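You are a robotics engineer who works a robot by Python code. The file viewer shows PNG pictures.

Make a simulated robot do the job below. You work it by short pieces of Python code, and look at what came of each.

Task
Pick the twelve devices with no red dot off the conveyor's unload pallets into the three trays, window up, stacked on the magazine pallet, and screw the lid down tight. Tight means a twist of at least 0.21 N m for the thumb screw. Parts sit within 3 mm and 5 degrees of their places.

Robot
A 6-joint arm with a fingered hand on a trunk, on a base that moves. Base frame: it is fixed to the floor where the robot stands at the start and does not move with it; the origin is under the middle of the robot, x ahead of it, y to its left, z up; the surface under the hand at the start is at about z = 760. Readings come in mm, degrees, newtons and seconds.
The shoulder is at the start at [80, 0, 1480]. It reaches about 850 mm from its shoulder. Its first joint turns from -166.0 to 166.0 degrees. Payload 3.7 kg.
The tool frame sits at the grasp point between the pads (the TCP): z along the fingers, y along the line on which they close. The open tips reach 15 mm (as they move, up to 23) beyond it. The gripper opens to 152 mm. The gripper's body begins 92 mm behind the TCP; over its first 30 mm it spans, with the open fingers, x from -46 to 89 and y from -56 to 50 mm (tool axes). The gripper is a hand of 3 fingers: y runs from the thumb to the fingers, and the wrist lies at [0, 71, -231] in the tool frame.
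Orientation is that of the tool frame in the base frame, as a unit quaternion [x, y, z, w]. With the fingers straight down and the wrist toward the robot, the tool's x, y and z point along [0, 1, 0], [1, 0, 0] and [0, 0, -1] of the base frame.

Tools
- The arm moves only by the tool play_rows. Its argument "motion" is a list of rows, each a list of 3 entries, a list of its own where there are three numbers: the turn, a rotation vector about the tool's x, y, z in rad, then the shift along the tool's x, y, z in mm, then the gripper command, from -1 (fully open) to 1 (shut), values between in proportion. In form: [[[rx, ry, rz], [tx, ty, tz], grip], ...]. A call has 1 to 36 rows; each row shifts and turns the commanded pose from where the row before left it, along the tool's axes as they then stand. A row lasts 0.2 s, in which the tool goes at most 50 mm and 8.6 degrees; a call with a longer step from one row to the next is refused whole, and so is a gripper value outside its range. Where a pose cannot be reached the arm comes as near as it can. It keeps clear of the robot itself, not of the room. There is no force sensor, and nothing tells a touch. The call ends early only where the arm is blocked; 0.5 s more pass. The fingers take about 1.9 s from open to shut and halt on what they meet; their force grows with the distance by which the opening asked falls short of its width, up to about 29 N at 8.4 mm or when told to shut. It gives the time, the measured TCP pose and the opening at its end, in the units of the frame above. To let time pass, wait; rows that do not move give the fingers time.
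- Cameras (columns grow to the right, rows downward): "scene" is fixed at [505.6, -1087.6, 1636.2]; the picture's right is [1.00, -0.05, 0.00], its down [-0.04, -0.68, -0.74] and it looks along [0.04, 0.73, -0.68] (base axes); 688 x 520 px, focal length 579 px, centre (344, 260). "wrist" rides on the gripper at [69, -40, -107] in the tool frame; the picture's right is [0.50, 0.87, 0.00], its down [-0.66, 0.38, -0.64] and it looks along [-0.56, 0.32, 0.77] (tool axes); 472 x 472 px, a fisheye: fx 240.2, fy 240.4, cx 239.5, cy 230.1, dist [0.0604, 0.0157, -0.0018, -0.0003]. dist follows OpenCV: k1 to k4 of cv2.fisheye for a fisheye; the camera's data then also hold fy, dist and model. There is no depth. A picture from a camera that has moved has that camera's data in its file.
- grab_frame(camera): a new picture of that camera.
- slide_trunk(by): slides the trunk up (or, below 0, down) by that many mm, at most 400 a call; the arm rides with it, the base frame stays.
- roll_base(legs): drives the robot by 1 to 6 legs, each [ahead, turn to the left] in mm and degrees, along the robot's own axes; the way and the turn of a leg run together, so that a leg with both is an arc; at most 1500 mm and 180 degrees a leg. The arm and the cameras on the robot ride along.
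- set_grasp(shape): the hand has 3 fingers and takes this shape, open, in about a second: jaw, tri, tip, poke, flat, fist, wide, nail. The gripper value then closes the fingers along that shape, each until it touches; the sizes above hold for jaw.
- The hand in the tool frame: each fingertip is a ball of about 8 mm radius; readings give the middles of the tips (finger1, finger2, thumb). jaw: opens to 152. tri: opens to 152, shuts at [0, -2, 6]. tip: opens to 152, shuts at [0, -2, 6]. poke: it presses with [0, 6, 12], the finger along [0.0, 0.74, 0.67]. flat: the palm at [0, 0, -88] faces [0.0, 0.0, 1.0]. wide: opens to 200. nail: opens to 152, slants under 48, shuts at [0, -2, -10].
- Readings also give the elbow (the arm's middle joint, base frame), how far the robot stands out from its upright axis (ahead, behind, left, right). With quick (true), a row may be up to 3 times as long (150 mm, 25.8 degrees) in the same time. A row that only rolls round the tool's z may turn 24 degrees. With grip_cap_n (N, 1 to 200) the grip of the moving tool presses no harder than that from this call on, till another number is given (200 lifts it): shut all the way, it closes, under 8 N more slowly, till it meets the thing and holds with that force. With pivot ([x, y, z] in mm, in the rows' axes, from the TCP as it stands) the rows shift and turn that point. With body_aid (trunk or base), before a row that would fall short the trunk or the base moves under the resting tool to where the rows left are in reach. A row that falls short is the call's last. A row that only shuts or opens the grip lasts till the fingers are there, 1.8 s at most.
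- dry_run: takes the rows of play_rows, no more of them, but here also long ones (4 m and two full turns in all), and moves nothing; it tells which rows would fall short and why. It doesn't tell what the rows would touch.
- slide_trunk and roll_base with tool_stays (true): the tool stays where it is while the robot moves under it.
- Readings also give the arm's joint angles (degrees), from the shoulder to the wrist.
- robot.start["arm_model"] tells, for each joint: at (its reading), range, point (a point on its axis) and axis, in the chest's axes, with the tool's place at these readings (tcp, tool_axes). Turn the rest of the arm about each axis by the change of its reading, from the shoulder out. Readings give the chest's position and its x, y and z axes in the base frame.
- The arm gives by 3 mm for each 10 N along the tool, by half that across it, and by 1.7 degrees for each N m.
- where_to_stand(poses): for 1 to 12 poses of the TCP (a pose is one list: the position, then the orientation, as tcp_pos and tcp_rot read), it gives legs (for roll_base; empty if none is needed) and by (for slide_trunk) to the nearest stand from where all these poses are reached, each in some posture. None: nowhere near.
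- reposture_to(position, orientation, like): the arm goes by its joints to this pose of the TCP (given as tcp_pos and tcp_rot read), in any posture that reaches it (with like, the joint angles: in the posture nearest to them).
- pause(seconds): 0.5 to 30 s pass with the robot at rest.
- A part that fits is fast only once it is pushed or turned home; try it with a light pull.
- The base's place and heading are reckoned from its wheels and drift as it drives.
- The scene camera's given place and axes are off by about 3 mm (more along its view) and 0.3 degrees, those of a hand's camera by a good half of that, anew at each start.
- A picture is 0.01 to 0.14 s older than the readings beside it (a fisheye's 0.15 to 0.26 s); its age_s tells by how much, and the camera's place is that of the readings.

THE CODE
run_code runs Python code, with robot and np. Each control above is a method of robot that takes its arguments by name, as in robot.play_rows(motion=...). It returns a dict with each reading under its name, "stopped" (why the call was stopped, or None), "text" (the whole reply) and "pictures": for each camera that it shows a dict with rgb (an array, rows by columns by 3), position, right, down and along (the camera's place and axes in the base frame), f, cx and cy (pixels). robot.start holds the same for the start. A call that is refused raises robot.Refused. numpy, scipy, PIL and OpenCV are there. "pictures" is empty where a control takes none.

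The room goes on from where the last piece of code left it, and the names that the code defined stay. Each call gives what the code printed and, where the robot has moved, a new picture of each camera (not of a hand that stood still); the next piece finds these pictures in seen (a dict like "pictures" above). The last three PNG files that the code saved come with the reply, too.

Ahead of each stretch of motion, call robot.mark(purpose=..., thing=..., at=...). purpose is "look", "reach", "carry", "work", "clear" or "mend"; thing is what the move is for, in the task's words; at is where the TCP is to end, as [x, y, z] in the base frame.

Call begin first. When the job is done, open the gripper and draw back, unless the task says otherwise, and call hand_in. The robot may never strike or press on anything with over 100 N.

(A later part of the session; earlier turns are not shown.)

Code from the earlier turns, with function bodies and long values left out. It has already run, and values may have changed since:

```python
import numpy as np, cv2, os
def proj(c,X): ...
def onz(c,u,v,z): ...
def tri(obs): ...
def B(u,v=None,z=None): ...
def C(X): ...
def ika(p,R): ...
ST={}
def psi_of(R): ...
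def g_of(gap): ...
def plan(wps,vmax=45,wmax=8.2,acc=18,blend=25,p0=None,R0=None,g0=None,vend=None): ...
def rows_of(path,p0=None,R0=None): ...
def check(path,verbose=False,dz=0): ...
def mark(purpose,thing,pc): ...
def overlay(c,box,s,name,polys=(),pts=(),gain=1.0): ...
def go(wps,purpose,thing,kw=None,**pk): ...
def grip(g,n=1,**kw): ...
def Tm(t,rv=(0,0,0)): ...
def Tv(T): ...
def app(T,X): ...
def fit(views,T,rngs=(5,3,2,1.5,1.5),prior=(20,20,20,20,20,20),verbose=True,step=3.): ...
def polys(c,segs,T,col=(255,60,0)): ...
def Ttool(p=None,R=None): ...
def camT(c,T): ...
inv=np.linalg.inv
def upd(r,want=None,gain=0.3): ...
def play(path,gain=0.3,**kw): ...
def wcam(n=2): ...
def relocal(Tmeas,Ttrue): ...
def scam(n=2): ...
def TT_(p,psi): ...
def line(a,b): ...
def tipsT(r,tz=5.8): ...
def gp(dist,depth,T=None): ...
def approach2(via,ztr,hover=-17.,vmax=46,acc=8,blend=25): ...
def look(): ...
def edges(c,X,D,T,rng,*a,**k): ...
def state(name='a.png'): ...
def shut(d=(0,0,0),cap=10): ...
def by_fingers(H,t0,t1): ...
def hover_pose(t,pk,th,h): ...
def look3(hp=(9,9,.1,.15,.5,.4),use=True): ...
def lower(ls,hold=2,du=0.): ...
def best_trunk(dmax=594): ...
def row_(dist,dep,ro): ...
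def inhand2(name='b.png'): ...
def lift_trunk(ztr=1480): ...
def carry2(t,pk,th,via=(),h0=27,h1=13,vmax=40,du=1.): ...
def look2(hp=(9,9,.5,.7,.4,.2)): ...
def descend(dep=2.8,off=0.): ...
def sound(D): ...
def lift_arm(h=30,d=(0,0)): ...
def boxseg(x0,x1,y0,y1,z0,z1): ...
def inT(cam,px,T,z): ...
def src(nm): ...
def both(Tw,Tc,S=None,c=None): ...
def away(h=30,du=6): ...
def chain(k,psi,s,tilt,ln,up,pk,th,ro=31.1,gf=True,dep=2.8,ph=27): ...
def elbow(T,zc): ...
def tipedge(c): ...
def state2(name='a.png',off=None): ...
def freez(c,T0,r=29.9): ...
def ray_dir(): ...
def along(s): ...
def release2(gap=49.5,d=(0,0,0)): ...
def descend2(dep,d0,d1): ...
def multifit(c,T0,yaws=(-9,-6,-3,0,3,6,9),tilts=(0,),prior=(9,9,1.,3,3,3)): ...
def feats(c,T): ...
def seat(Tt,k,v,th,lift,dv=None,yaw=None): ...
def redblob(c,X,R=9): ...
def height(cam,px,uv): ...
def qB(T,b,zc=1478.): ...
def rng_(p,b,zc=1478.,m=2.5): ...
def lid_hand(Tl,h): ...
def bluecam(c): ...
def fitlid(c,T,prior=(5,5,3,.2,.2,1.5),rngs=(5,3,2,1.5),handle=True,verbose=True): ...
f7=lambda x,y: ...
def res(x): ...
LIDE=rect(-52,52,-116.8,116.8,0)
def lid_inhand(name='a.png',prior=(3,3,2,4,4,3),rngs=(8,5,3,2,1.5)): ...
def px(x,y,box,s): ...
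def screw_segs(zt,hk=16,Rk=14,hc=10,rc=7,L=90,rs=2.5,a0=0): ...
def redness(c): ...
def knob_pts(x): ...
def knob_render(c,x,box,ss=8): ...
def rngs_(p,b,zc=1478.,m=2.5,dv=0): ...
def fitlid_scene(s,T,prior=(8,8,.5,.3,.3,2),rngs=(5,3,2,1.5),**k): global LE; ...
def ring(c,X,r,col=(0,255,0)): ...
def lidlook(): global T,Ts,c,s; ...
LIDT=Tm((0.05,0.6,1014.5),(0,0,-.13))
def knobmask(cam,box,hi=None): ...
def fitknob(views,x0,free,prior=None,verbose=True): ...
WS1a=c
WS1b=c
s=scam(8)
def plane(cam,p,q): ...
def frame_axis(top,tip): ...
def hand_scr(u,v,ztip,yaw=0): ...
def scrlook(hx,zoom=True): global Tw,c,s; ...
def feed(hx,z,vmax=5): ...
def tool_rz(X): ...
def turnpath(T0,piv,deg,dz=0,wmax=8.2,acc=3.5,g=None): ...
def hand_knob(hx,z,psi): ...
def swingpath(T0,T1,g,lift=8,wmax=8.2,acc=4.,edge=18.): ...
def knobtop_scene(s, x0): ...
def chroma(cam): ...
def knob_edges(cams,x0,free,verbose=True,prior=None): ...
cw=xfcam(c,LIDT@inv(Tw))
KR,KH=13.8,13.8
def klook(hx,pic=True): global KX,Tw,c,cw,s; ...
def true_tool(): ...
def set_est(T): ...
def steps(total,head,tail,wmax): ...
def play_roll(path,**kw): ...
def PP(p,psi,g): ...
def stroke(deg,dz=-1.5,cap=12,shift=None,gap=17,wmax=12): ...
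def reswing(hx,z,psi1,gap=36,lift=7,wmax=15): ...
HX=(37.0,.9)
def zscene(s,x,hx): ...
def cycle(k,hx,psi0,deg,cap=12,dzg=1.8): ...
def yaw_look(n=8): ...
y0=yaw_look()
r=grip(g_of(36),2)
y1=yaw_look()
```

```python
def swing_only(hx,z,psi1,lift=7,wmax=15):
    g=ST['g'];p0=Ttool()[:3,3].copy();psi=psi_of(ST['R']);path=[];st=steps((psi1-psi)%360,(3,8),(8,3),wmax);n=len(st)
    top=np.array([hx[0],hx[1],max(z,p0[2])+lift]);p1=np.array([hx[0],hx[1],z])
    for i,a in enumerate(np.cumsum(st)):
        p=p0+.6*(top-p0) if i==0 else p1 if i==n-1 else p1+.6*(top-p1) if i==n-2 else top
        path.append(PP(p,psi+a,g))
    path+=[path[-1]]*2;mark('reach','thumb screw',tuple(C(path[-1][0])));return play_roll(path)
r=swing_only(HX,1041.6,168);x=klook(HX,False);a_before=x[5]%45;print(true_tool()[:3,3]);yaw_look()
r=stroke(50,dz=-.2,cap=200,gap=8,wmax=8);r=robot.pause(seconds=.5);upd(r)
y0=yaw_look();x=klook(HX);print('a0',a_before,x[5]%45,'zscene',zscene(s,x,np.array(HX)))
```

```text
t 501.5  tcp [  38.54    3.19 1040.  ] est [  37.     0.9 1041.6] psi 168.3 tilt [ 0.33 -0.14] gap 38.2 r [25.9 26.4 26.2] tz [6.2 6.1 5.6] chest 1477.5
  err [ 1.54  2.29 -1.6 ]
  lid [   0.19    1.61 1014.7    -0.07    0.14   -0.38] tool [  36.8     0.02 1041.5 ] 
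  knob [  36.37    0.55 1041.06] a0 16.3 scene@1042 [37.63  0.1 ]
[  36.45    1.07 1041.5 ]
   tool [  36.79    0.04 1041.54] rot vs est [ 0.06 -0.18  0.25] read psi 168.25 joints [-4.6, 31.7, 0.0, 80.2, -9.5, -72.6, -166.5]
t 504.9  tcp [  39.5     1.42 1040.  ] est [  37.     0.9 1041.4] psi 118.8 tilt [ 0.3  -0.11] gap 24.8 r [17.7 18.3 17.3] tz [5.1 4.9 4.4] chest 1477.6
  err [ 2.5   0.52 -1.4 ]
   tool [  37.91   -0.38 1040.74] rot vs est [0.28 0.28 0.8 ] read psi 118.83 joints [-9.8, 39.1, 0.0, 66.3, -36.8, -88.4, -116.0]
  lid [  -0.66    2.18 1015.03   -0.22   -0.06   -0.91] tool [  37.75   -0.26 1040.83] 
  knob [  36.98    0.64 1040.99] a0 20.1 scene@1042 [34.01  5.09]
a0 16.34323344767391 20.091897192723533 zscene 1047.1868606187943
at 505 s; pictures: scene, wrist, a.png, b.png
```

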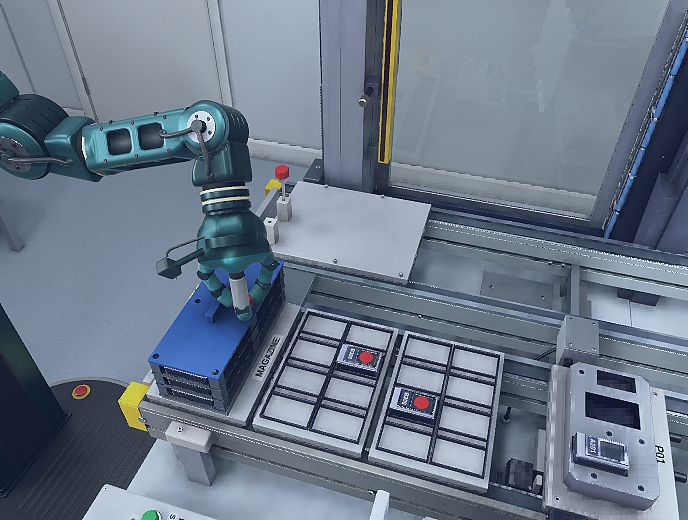

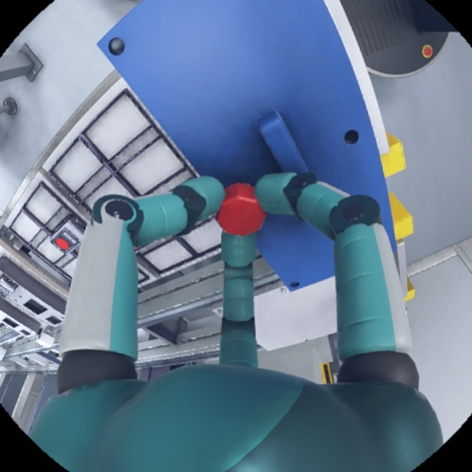

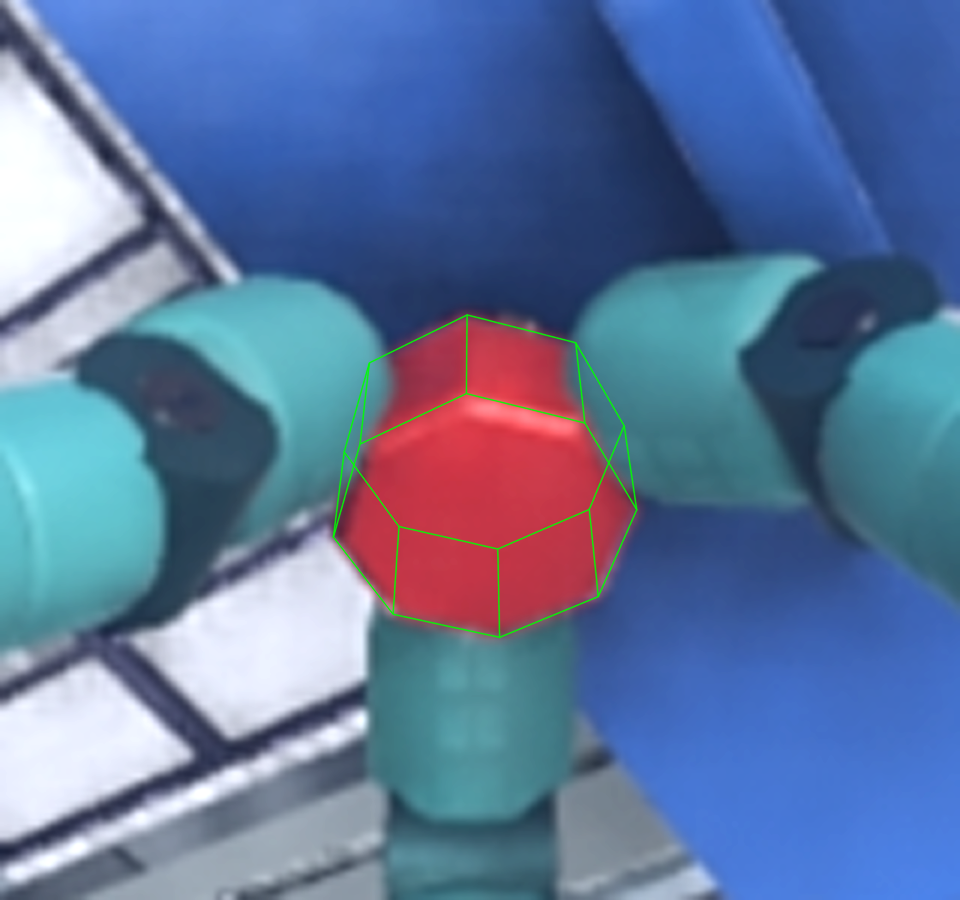

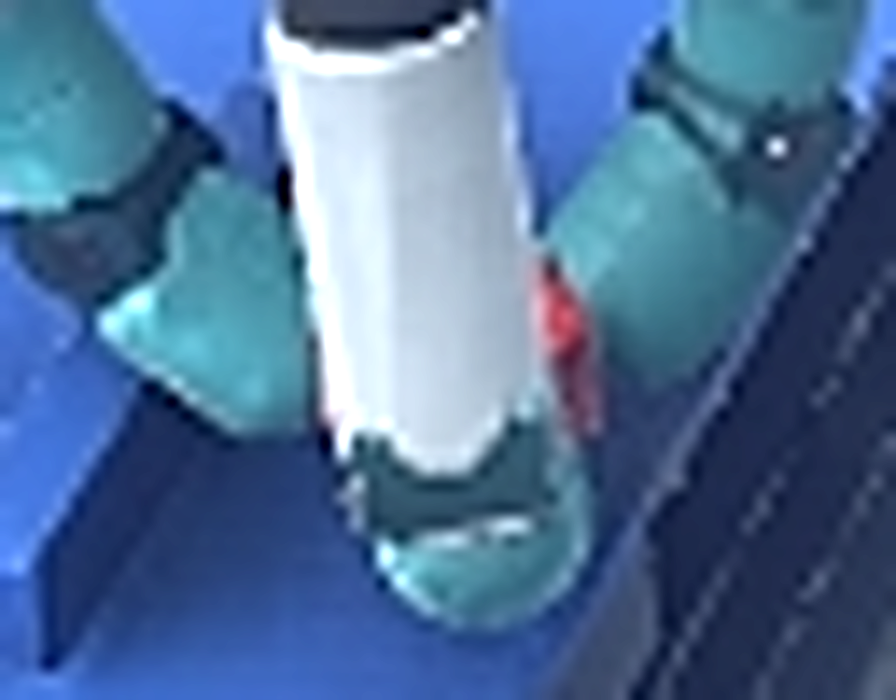

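```python
WK1=cw
def more(deg,dz=0):
    p=Ttool()[:3,3].copy();psi=psi_of(ST['R']);n=int(np.ceil(deg/5));path=[PP(p+[0,0,dz],psi-deg*(i+1)/n,ST['g']) for i in range(n)];path+=[path[-1]]*3
    mark('work','thumb screw',tuple(C(path[-1][0])));return play_roll(path)
r=more(20);y0=yaw_look();x=klook(HX);print('a0',x[5]%45)
```

```text
t 506.8  tcp [  39.32    1.03 1039.9 ] est [  37.     0.9 1041.4] psi 99.0 tilt [ 0.14 -0.08] gap 25.4 r [17.7 18.3 17.3] tz [5.1 4.9 4.4] chest 1477.7
  err [ 2.32  0.13 -1.5 ]
   tool [  36.78   -0.29 1041.07] rot vs est [ 0.03 -0.8   0.84] read psi 98.98 joints [-10.3, 44.5, 0.0, 55.7, -40.5, -96.9, -97.2]
  lid [  -0.11    2.32 1015.32   -0.01    0.68   -0.96] tool [  36.87   -0.29 1041.01] 
  knob [  36.58    0.71 1041.43] a0 1.8 scene@1042 [37.95 -0.17]
a0 1.8259985188916426
at 507 s; pictures: scene, wrist, a.png, b.png
```

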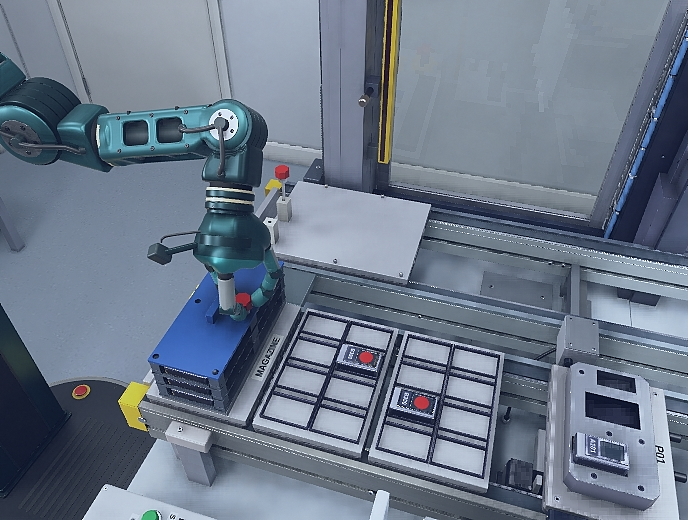

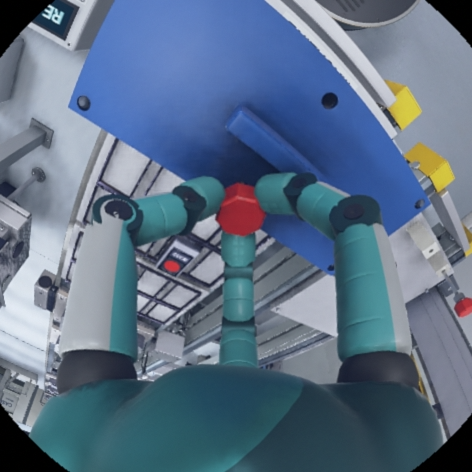

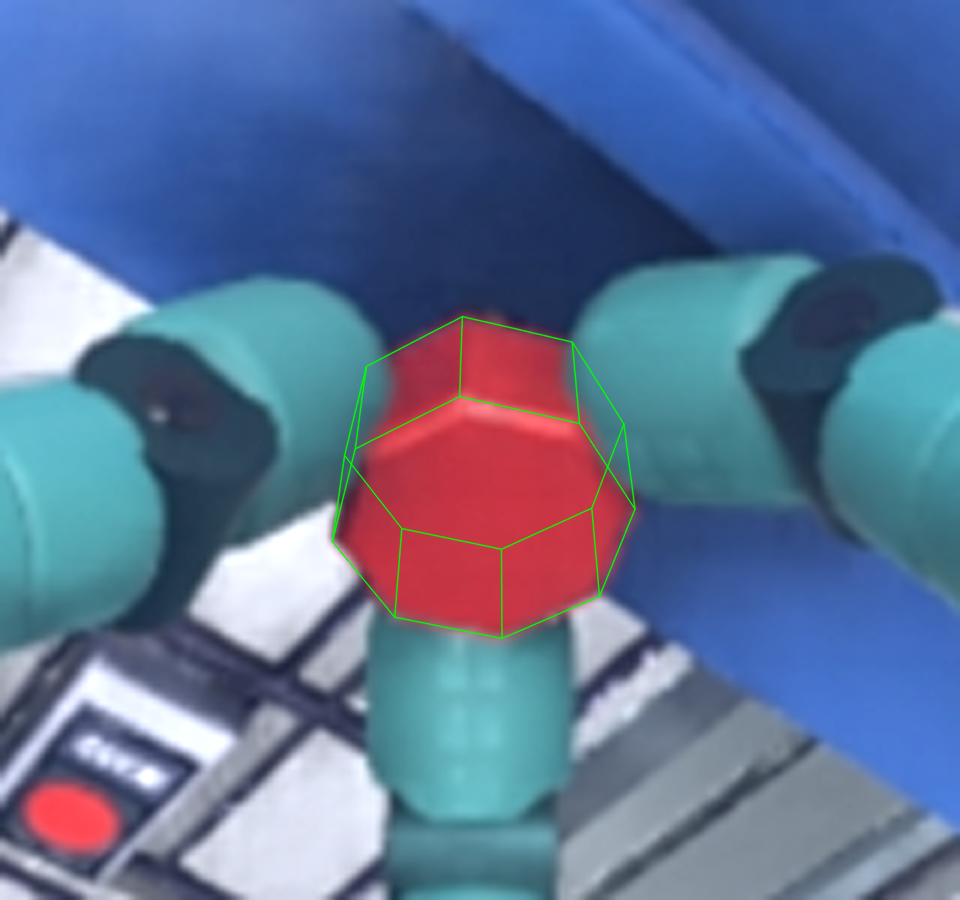

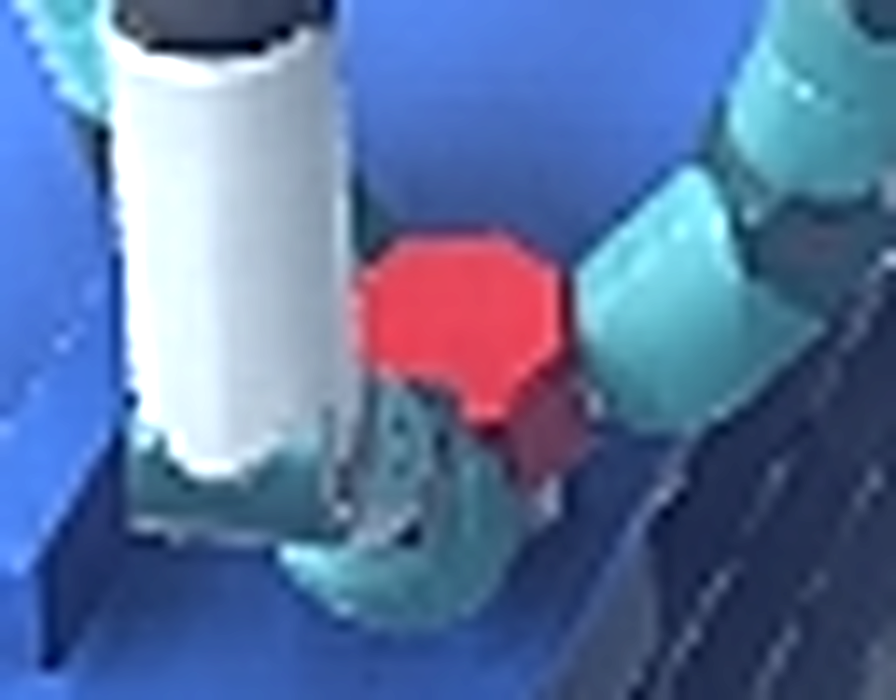

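```python
r=more(24);y0=yaw_look();x=klook(HX);print('a0',x[5]%45,'expected',(1.8-24)%45,zscene(s,x,np.array(HX)))
```

```text
t 508.9  tcp [  39.32    1.03 1039.7 ] est [  37.     0.9 1041.4] psi 75.0 tilt [ 0.24 -0.22] gap 25.4 r [19.5 18.3 16.8] tz [4.9 4.9 4.1] chest 1478.0
  err [ 2.32  0.13 -1.7 ]
   tool [  36.27   -0.93 1041.09] rot vs est [-0.08 -0.88  0.83] read psi 74.98 joints [-9.7, 53.1, 0.0, 38.1, -38.1, -104.9, -73.1]
  lid [   0.4     2.99 1015.37    0.09    0.83   -0.96] tool [  36.3    -0.92 1041.06] 
  knob [  36.73    0.5  1041.08] a0 24.8 scene@1042 [38.02 -0.01]
a0 24.770509173346106 expected 22.8 1040.6638269446232
at 509 s; pictures: scene, wrist, a.png, b.png
```

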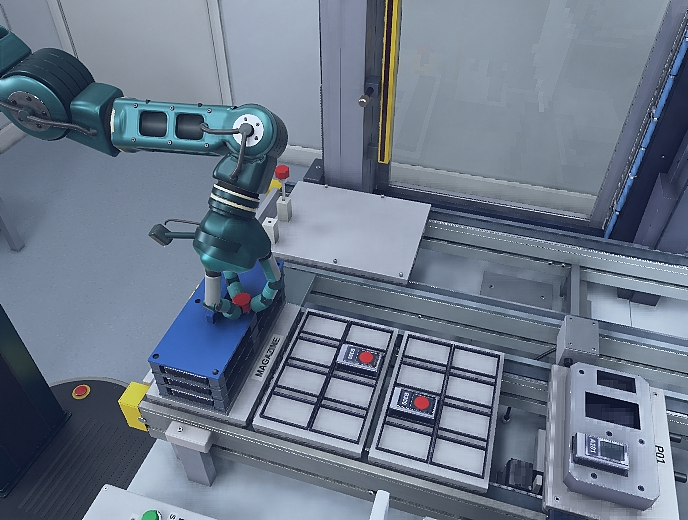

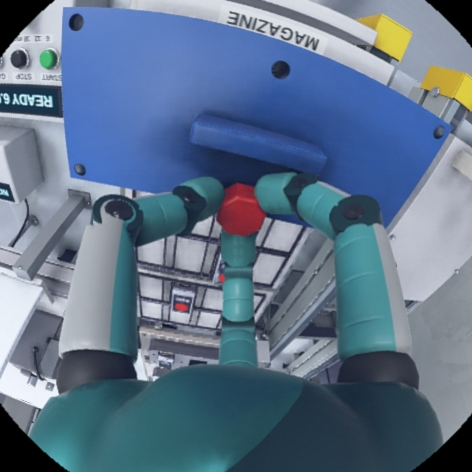

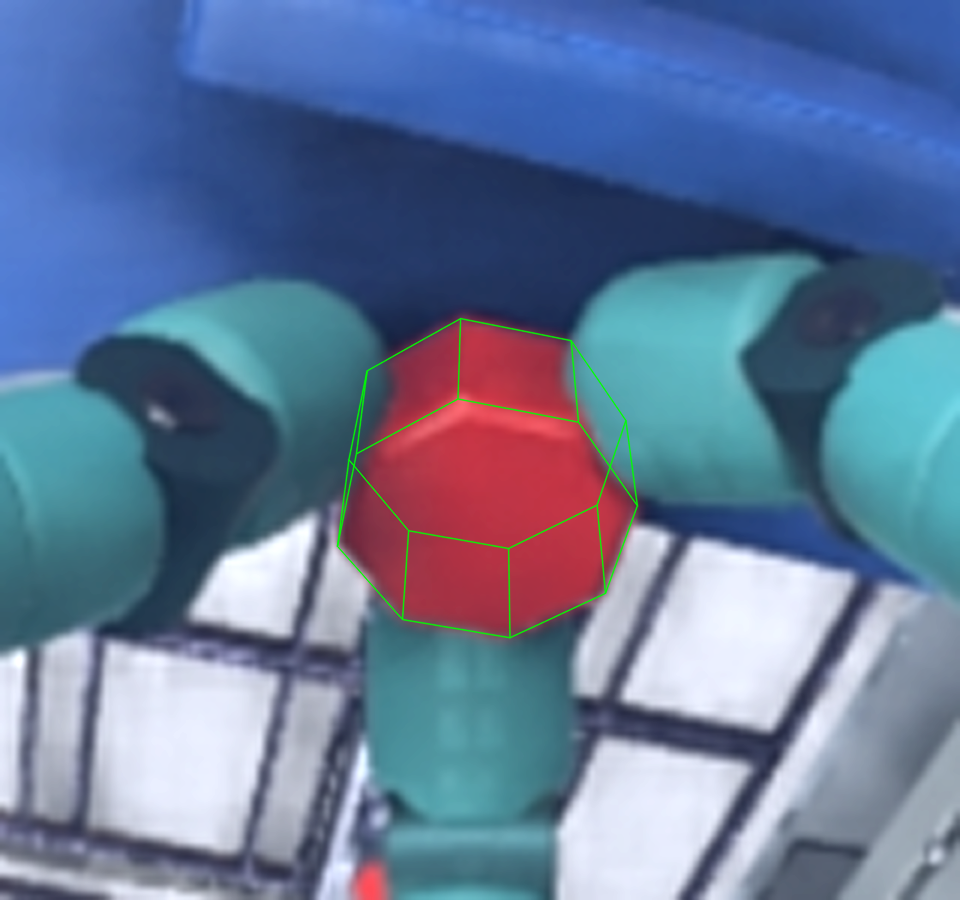

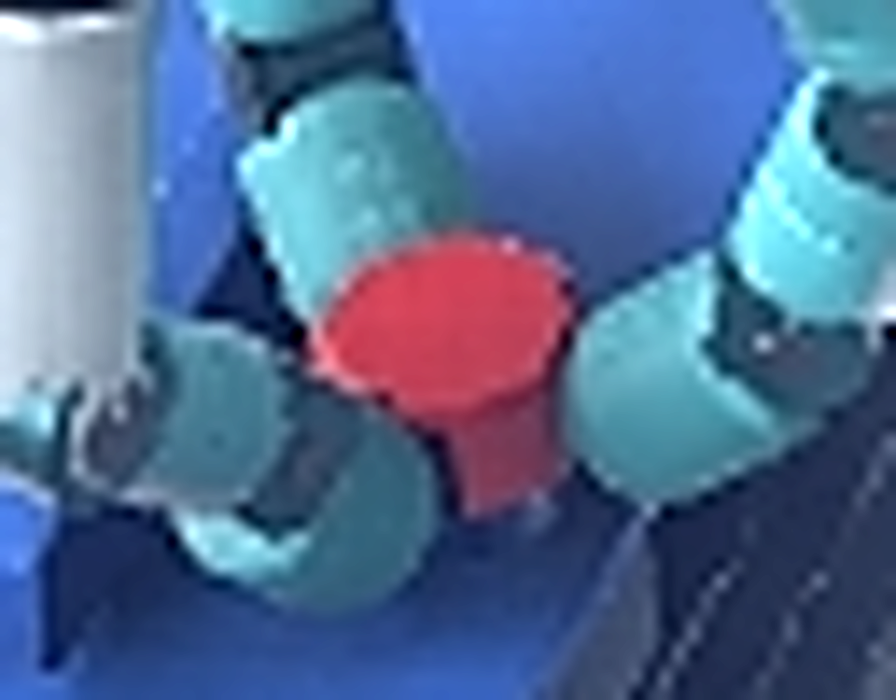

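```python
mark('clear','thumb screw',tuple(Ttool()[:3,3]));r=grip(g_of(36),3);y1=yaw_look()
print('spring back %.2f deg -> %.2f N m'%(y0-y1,(y0-y1)/1.7));x=klook(HX);print(zscene(s,x,np.array(HX)))
Ts=fitlid_scene(s,LIDT,prior=(8,8,.1,.1,.1,2))
```

```text
t 511.3  tcp [  38.79    3.07 1042.  ] est [  37.     0.9 1041.4] psi 74.1 tilt [ 0.23 -0.11] gap 36.0 r [24.9 25.  26. ] tz [5.9 6.  5.9] chest 1477.6
   tool [  35.36    0.59 1043.46] rot vs est [-0.14 -0.97 -0.04] read psi 74.11 joints [-9.8, 54.1, 0.0, 36.0, -37.7, -104.7, -71.8]
spring back 0.87 deg -> 0.51 N m
  lid [   1.2     1.   1013.04    0.13    0.91   -0.09] tool [  35.4     0.54 1043.43] 
  knob [  36.74    0.44 1040.89] a0 25.6 scene@1042 [37.83  0.05]
1040.8183484067863
  lid n 151 med 0.25 {0: (51, -0.1), 1: (54, 0.3), 2: (33, -0.0), 3: (13, 0.2)} holes [([-38.0, 0.0], [-2.0, 0.0]), ([38.0, 0.0], [0.1, 3.5]), ([45.0, -108.0], [-0.2, -0.2]), ([-45.0, -108.0], [-0.8, -0.5])] -> [   1.41    0.8  1014.49    0.01   -0.19   -0.58]
at 511 s; pictures: scene, wrist, a.png, b.png
```

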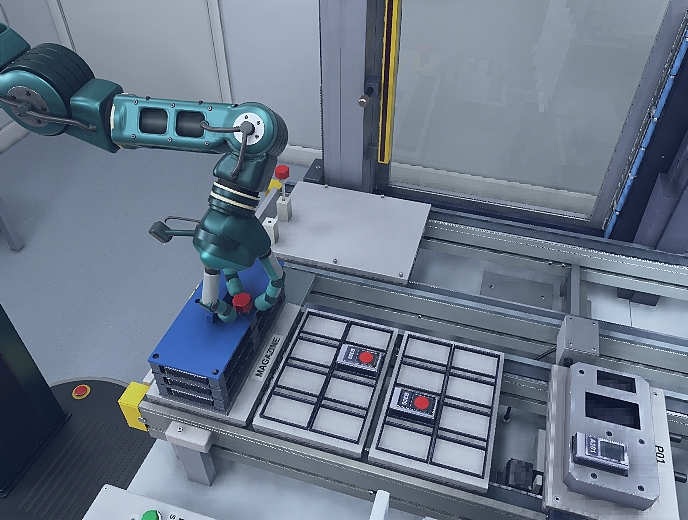

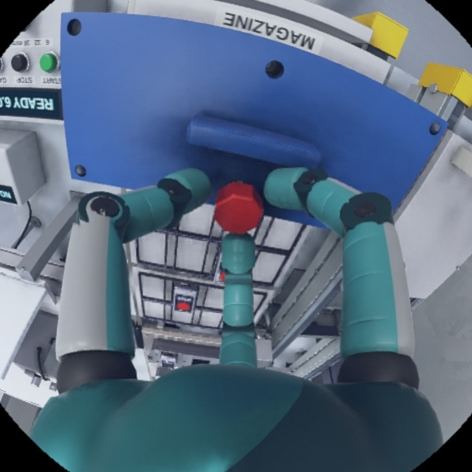

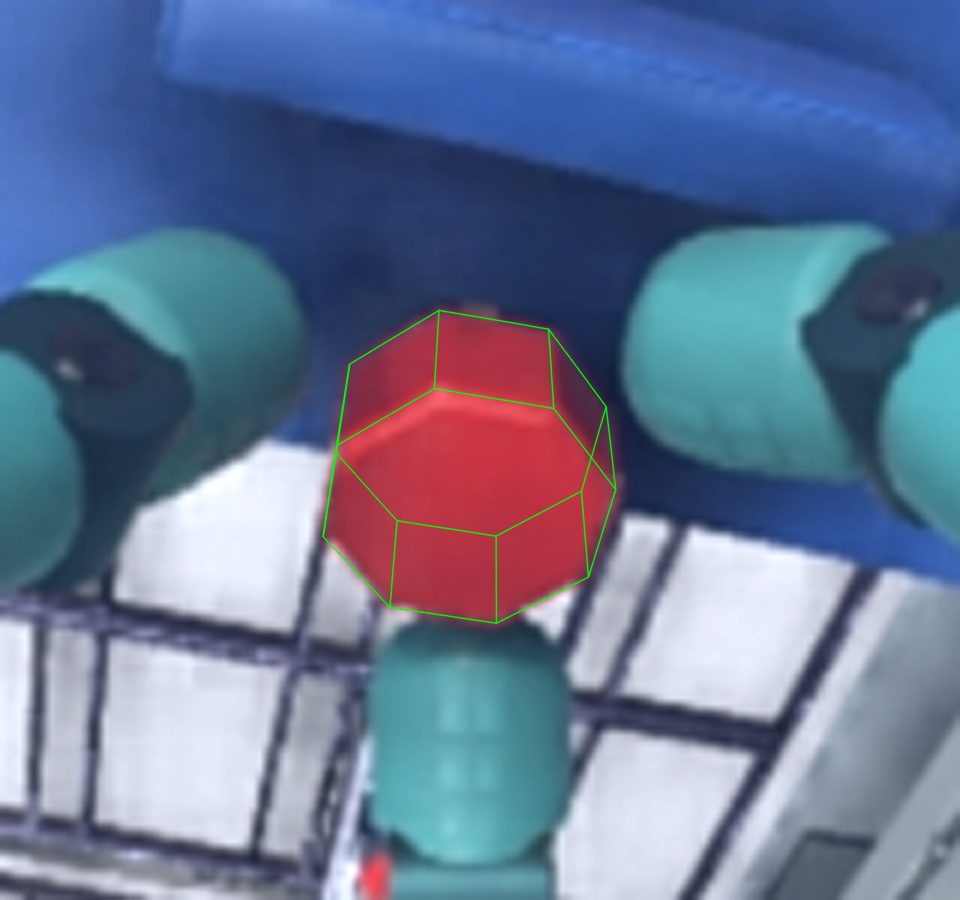

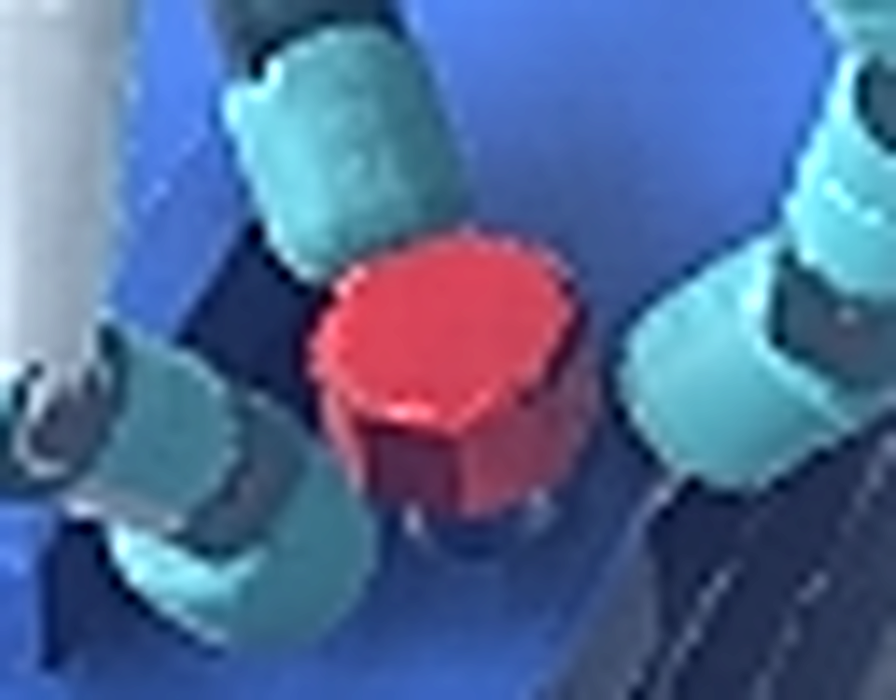

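```python
x2=fitknob([(WS1a,-1),(WS1b,-1)],[-30.5,327,1037.5,13.55,14.3,0],[0,1,5])
set_est(TT_((35.6,.6,1042.4),74))   # wrist-camera frame again, from the last look at the lid
W=[((35.6,.6,1066),74,g_of(38)),((15,90,1082),108,g_of(52)),((-32,322,1082),166,g_of(58)),((-32.5,326,1064),166,g_of(46))]
path=plan(W,vmax=42,acc=10,blend=25);print(check(path),[round(ika(ST['cR'].T@(p-ST['cp']),ST['cR'].T@R)[1]) for p,R,g in path])
print(robot.dry_run(motion=rows_of(path))['text'][:200])
```

```text
knob [ -32.98  332.76 1037.5    13.55   14.3     6.92] cost 105.16
[8, 5, 5, 6, 7, 8, 10, 12, 15, 17, 20, 23, 27, 30, 32, 34] [591, 585, 576, 566, 556, 546, 539, 535, 533, 532, 534, 537, 542, 546, 552, 556]
every row is in reach
fingertips at the last pose, as now bent (base frame): [[423.0, -199.0, 1056.0], [448.0, -163.0, 1056.0], [468.0, -203.0, 1056.0]]
at 511 s; pictures: scene, wrist
```

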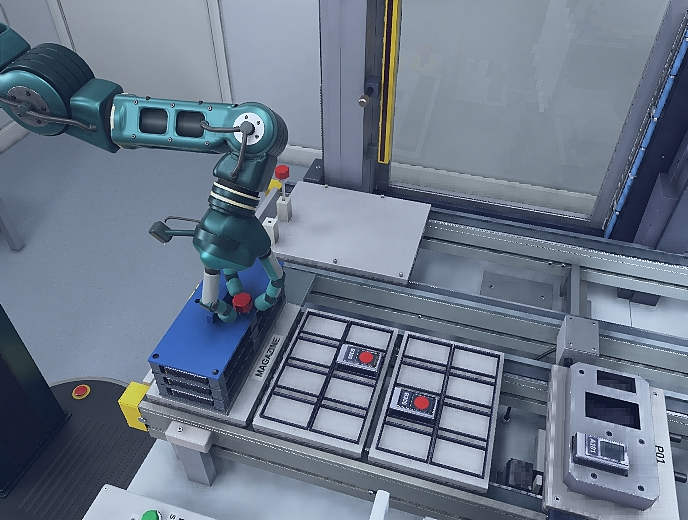

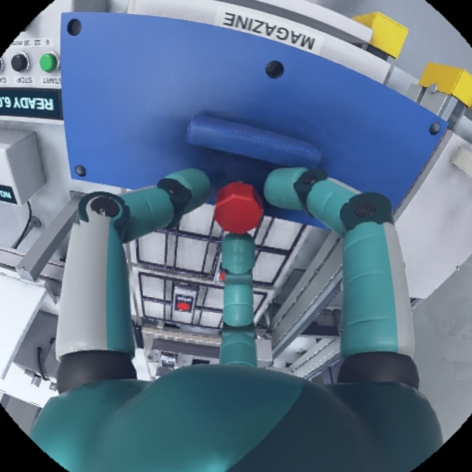

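```python
W[2]=((-32.3,324,1082),166,g_of(58));W[3]=((-32.6,328,1064),166,g_of(46))
path=plan(W,vmax=42,acc=10,blend=25,vend=6);path+=[path[-1]]*2
mark('reach','thumb screw',W[-1][0]);r=play(path,gain=0)
c=wcam(6);s=scam(8);WS2a=c
best=None
for a0 in(0,15,30):x=fitknob([(c,-1)],[-32.5,330,1037.5,13.55,14.3,a0],[0,1,5]);x[3:5]=KR,KH;x=knob_edges([c],x,[0,1,2,5])
HOLD=[((-11,-11,0),(11,-11,0)),((11,-11,0),(11,11,0)),((-11,-11,0),(-11,11,0))]
Th=fit([(c,HOLD)],Tm((-32.8,328,970.5)),rngs=(5,3,2,1.5),prior=(5,5,.05,.05,.05,2),step=1.5);print(Tv(Th))
overlay(c,(195,120,285,230),9,'a.png',polys(c,HOLD,Th)+[ring(c,Th[:3,3],3.5)]+polys(c,screw_segs(x[2],KH,KR,11,a0=x[5])[:24],Tm((x[0],x[1],0)),(0,255,0)),gain=1.0)
Ts=fitlid_scene(s,LIDT,prior=(8,8,.1,.1,.1,2))
overlay(s,(130,240,290,420),6,'b.png',polys(s,LIDE,Ts),gain=1.5)
```

```text
t 515.2  tcp [ -31.14  330.29 1061.2 ] est [ -32.6  328.  1064. ] psi 165.9 tilt [ 0.33 -0.15] gap 46.3 r [29.5 30.6 31.9] tz [6.2 5.8 6.2] chest 1477.6
  err [ 1.46  2.29 -2.8 ]
  knob [ -32.82  328.86 1037.5    13.55   14.3    -0.09] cost 13.71
  edges n 114 med 0.10 [ -32.82  329.11 1036.83   13.8    13.8    -0.38]
  knob [ -32.82  328.86 1037.5    13.55   14.3     0.06] cost 13.71
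  edges n 114 med 0.10 [ -32.82  329.1  1036.84   13.8    13.8    -0.39]
  knob [ -32.82  328.86 1037.5    13.55   14.3    44.72] cost 13.71
  edges n 114 med 0.10 [ -32.82  329.1  1036.83   13.8    13.8    44.62]
  n 42 med|r| 0.13 {0: 0.0, 1: 0.0, 2: 0.0}
[-34.22 326.78 970.5   -0.    -0.     0.22]
  lid n 209 med 0.13 {0: (70, -0.1), 1: (73, 0.1), 2: (33, 0.0), 3: (33, -0.0)} holes [([-38.0, 0.0], [-0.3, 0.3]), ([38.0, 0.0], [3.5, 3.1]), ([45.0, -108.0], [0.1, -0.5]), ([-45.0, -108.0], [-0.7, -0.0])] -> [   0.71    0.82 1014.49    0.03   -0.67   -0.11]
at 515 s; pictures: scene, wrist, a.png, b.png
```

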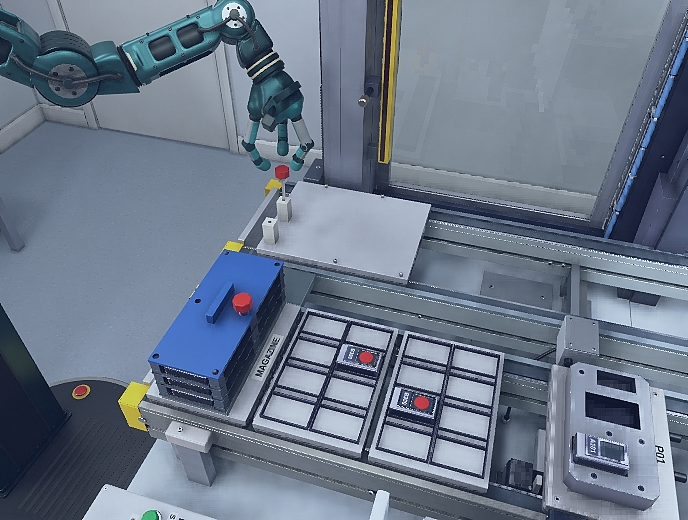

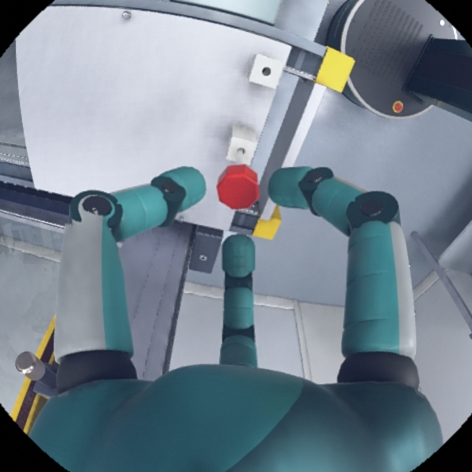

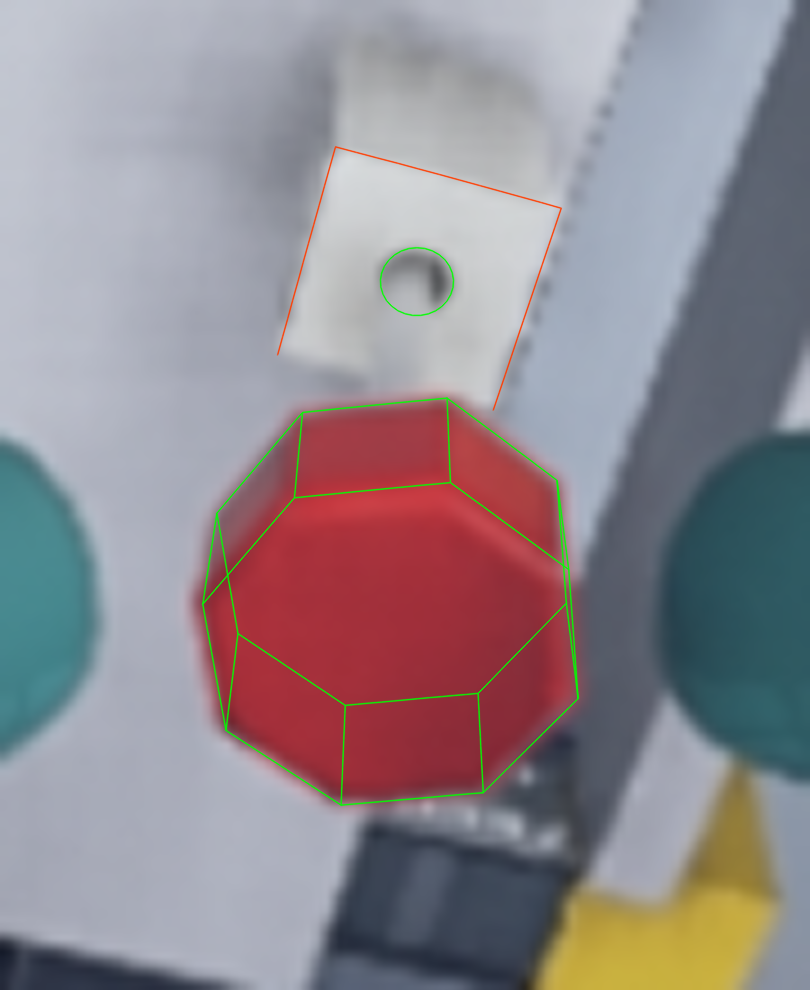

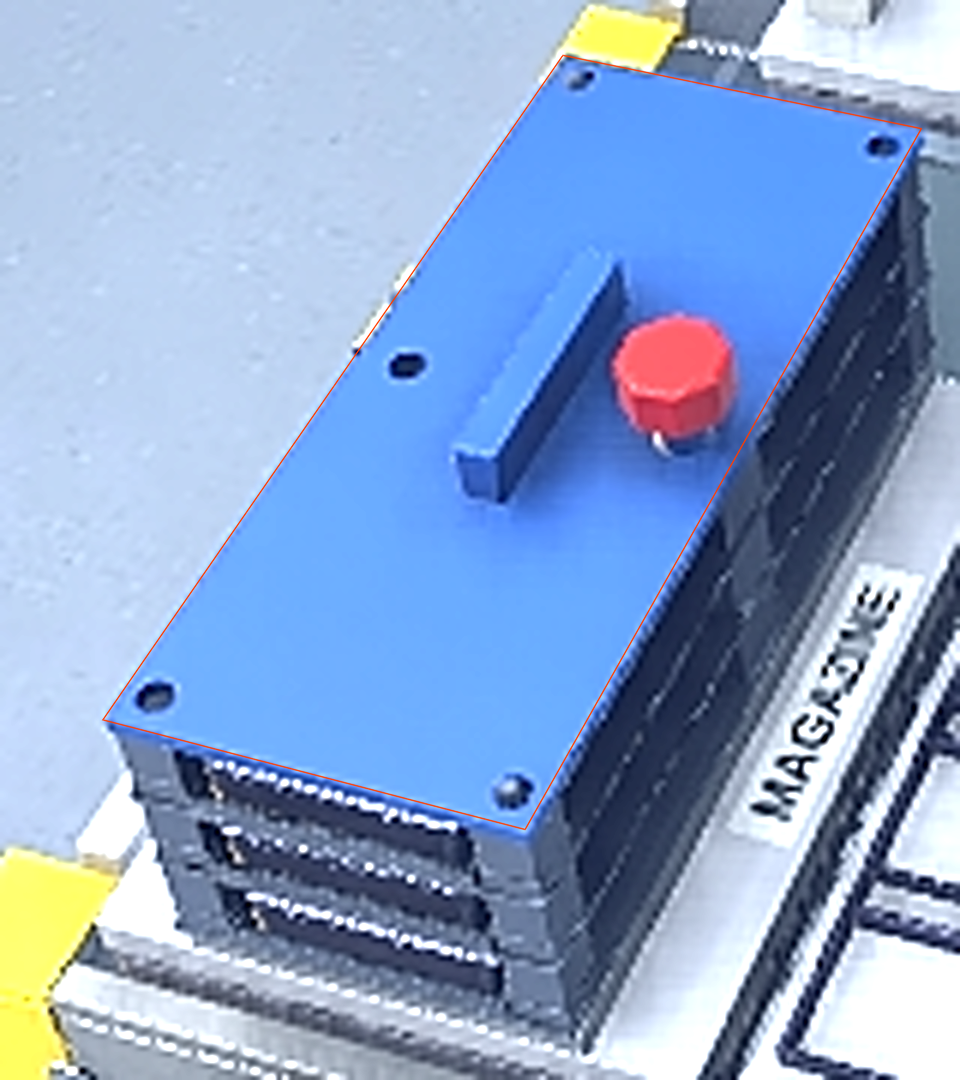

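```python
r=go([((-33.2,326.8,1050),166,None),((-33.3,326.6,1037.5),166,None)],'reach','thumb screw',kw=dict(gain=0),vmax=10,acc=5,blend=6,vend=3)
r=grip(g_of(17),2,grip_cap_n=12)
c=wcam(6);x=knob_edges([c],[-32.8,329,1037,KR,KH,0],[0,1,2,5]);print(x[:3]-Ttool()[:3,3])
overlay(c,(150,130,330,290),6,'a.png',polys(c,screw_segs(x[2],KH,KR,11,a0=x[5])[:24],Tm((x[0],x[1],0)),(0,255,0)),gain=1.1)
```

```text
margins [34, 35, 37, 38, 38]
t 516.7  tcp [ -31.4   328.07 1036.6 ] est [ -33.3  326.6 1037.5] psi 165.9 tilt [ 0.33 -0.15] gap 46.8 r [31.1 30.4 31.9] tz [6.7 6.  6.2] chest 1477.6
  err [ 1.9   1.47 -0.9 ]
t 517.8  tcp [ -31.11  327.85 1034.5 ] est [ -33.3  326.6 1037.5] psi 165.8 tilt [ 0.26 -0.23] gap 24.7 r [18.5 19.9 18.2] tz [5.2 5.2 4.9] chest 1477.6
  edges n 106 med 0.11 [ -33.86  329.66 1038.39   13.8    13.8    -1.29]
[-0.56  3.06  0.89]
at 518 s; pictures: scene, wrist, a.png
```

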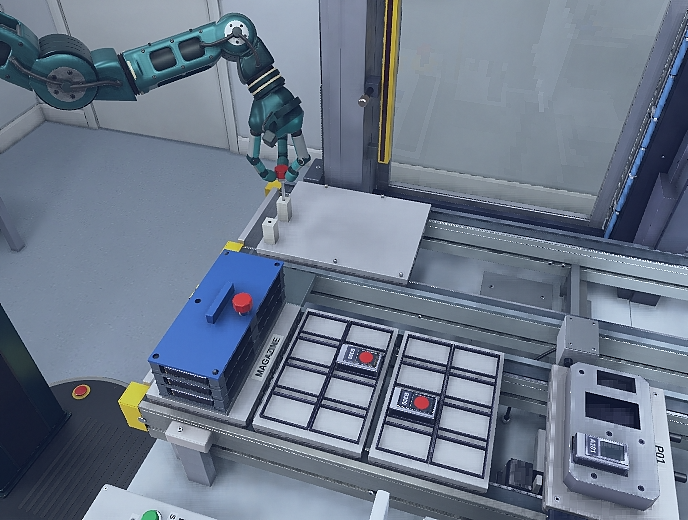

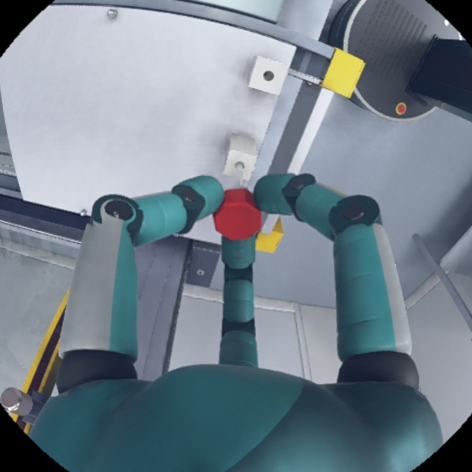

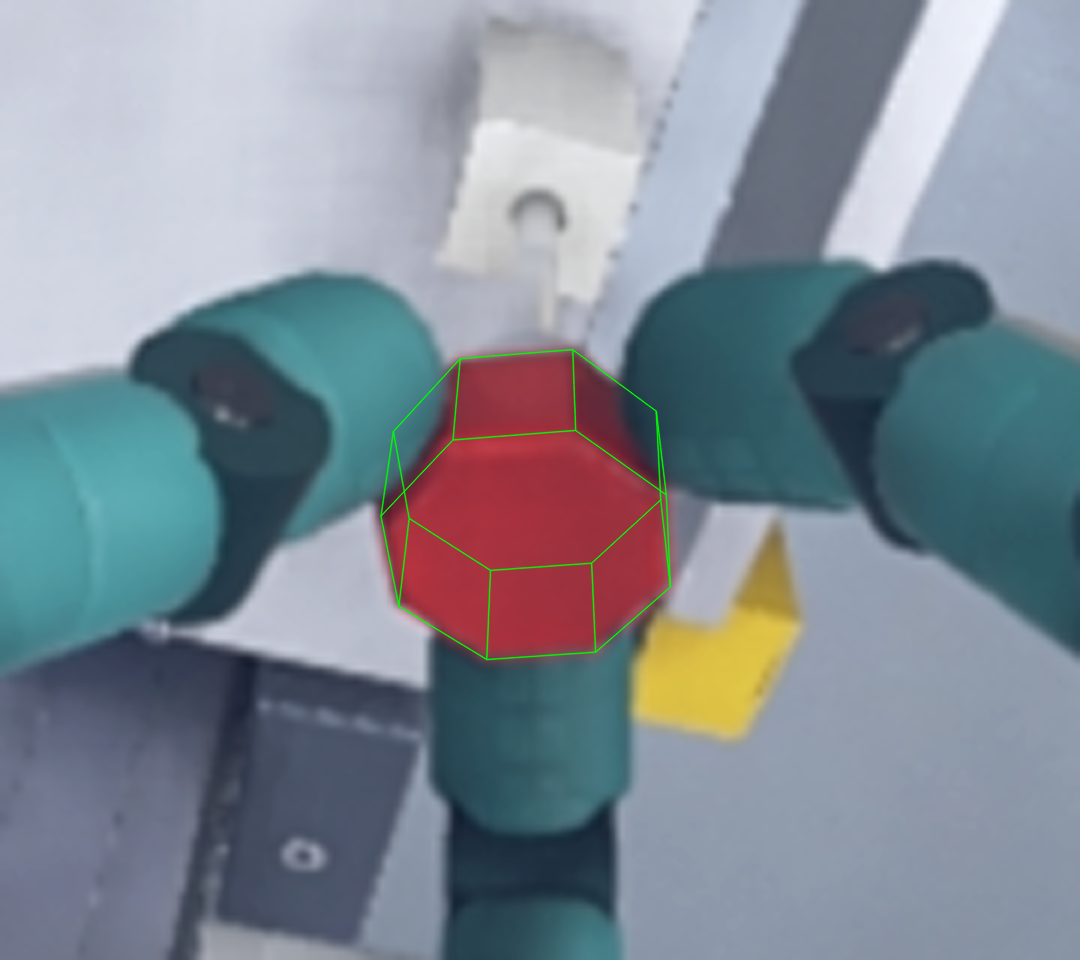

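```python
W=[((-33.3,326.6,1050),166,None),((-33.3,327,1105),166,None),((-34,285,1143),165,None),((-38.3,-1.5,1143),162,None)]
p1=plan(W[:2],vmax=14,acc=5,blend=5,vend=14)
p2=plan(W[2:],vmax=42,acc=14,blend=25,p0=p1[-1][0],R0=p1[-1][1],vend=7)
path=p1+p2;path+=[path[-1]];m=check(path);print(m);d=robot.dry_run(motion=rows_of(path))['text'];print(d[:100]);assert 'fall short' not in d and min(m)>=2
mark('carry','thumb screw',W[-1][0]);r=play(path,gain=0)
c=wcam(8);s=scam(8)
Tw=fitlid(c,LIDT,prior=(5,5,3,.3,.3,1.5),rngs=(8,5,3,2,1.5));relocal(Tw,LIDT);c=camT(c,Ttool());print(Tv(Ttool()))
x=knob_edges([c],list(Ttool()[:3,3]+[-.6,3,.9])+[KR,KH,-5],[0,1,2,5])
pw=np.round(proj(c,B(-38,.7,1014.5))).astype(int);ps=np.round(proj(s,B(-38,.7,1014.5))).astype(int);bw=(pw[0]-15,pw[1]-12);bs=(ps[0]-22,ps[1]-54)
overlay(c,(bw[0],bw[1],bw[0]+30,bw[1]+60),16,'a.png',[ring(c,app(LIDT,(-38,0,0)),4.2)],gain=1.5)
overlay(s,(bs[0],bs[1],bs[0]+34,bs[1]+62),16,'b.png',[ring(s,app(LIDT,(-38,0,0)),4.2)],gain=1.5)
```

```text
[37, 35, 33, 31, 29, 27, 25, 21, 18, 16, 15, 14, 13, 11, 8, 6, 6, 6]
every row is in reach
fingertips at the last pose, as now bent (base frame): [[313.0, -502.0, 1136.0
t 521.9  tcp [ -34.96    1.34 1139.3 ] est [ -38.3   -1.5 1143. ] psi 162.3 tilt [ 0.17 -0.32] gap 25.4 r [18.5 19.9 18.2] tz [5.2 5.2 4.9] chest 1477.6
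  err [ 3.34  2.84 -3.7 ]
  lid n 134 med 0.09 {0: (50, 0.0), 1: (54, 0.0), 2: (21, -0.0), 3: (9, 0.1)} holes [([-38.0, 0.0], [-0.2, -0.3]), ([38.0, 0.0], [1.7, 2.0]), ([-45.0, -108.0], [0.9, 0.2])] -> [  -1.66    0.06 1016.23    0.37    0.07   -0.38]
[ -36.73   -0.31 1141.23  106.02 -145.27    0.53]
  edges n 105 med 0.11 [ -36.75    2.27 1142.68   13.8    13.8    -5.29]
at 522 s; pictures: scene, wrist, a.png, b.png
```

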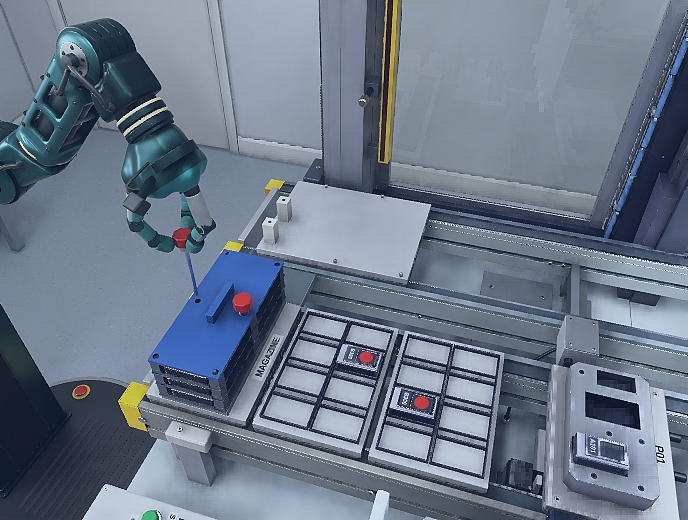

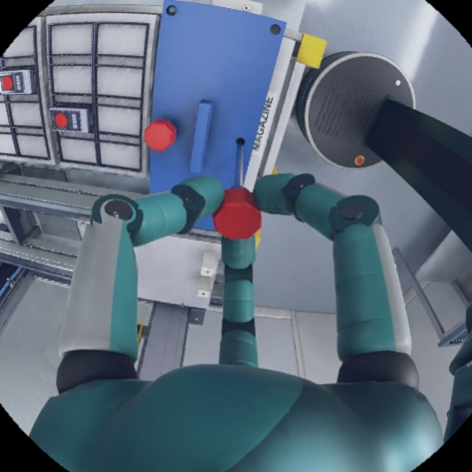

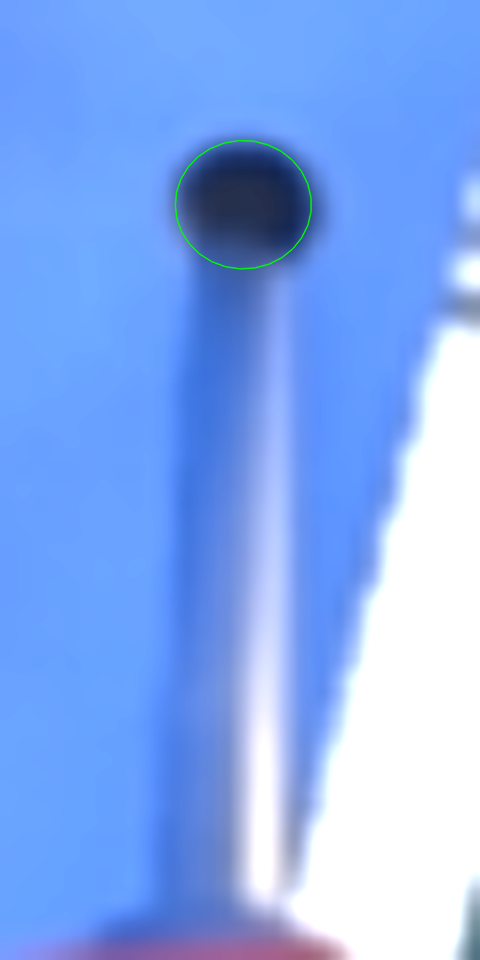

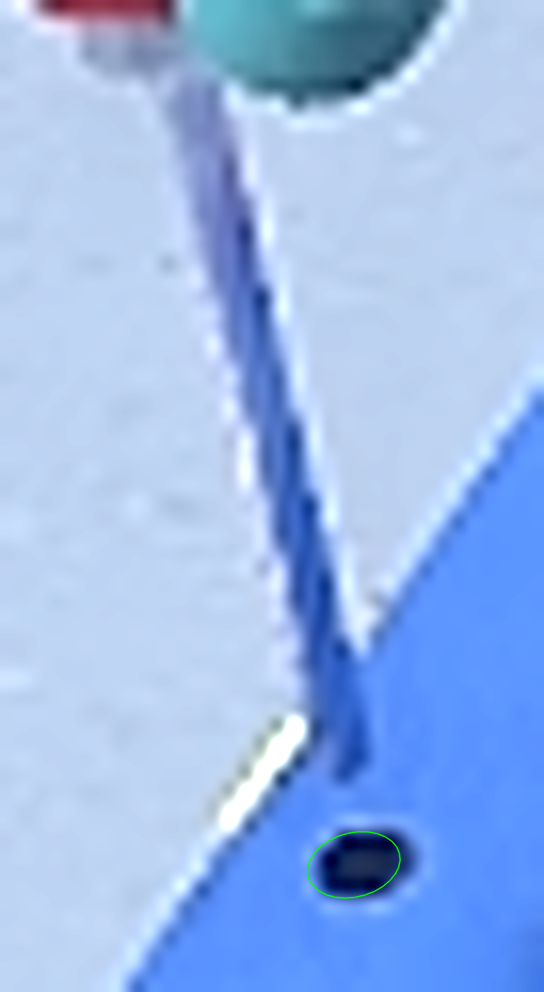

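```python
hw=C(onz(c,*px(246,207,bw,16),1014.5));hs=C(onz(s,*px(363,862,bs,16),1014.5));print('hole',hw,hs)
tw=px(238,278,bw,16);ts=px(341,760,bs,16)
X,e=tri([(c,*tw),(s,*ts)]);print('tip',C(X),e)
for z in (1024,1026,1028,1030):print(z,C(onz(c,*tw,z))-hw,C(onz(s,*ts,z))-hs)
for z in (1140,1142,1144):
    xa=knob_edges([c],[x[0],x[1],z,KR,KH,x[5]],[0,1,5],verbose=False);print(z,xa[:2]-hw[:2],knobtop_scene(s,[x[0],x[1],z,0,0,x[5]])[:2]-hs[:2])
n1=plane(c,tw,px(226,880,bw,16));n2=plane(s,ts,px(196,120,bs,16));d=np.cross(n1,n2);print(d/d[2])
p=np.round(proj(s,B(x[:3]))).astype(int);overlay(s,(p[0]-20,p[1]-16,p[0]+20,p[1]+22),20,'a.png',polys(s,screw_segs(x[2],KH,KR,12,a0=x[5])[:36],Tm((x[0]+.7,x[1],0)),(0,255,0)),gain=1.3)
```

```text
hole [ -38.17    0.8  1014.5 ] [ -37.18    1.22 1014.5 ]
tip [ -37.41    1.29 1027.54] [0.47 0.47]
1024 [0.21 1.35 9.5 ] [-2.19  3.4   9.5 ]
1026 [ 0.36  0.65 11.5 ] [-0.95  1.76 11.5 ]
1028 [ 0.51 -0.05 13.5 ] [ 0.29  0.12 13.5 ]
1030 [ 0.66 -0.75 15.5 ] [ 1.53 -1.51 15.5 ]
1140 [0.73 3.7 ] [-0.95  3.9 ]
1142 [1.27 2.01] [0.65 1.85]
1144 [1.64 0.38] [ 2.22 -0.27]
[0.   0.02 1.  ]
at 522 s; pictures: a.png
```

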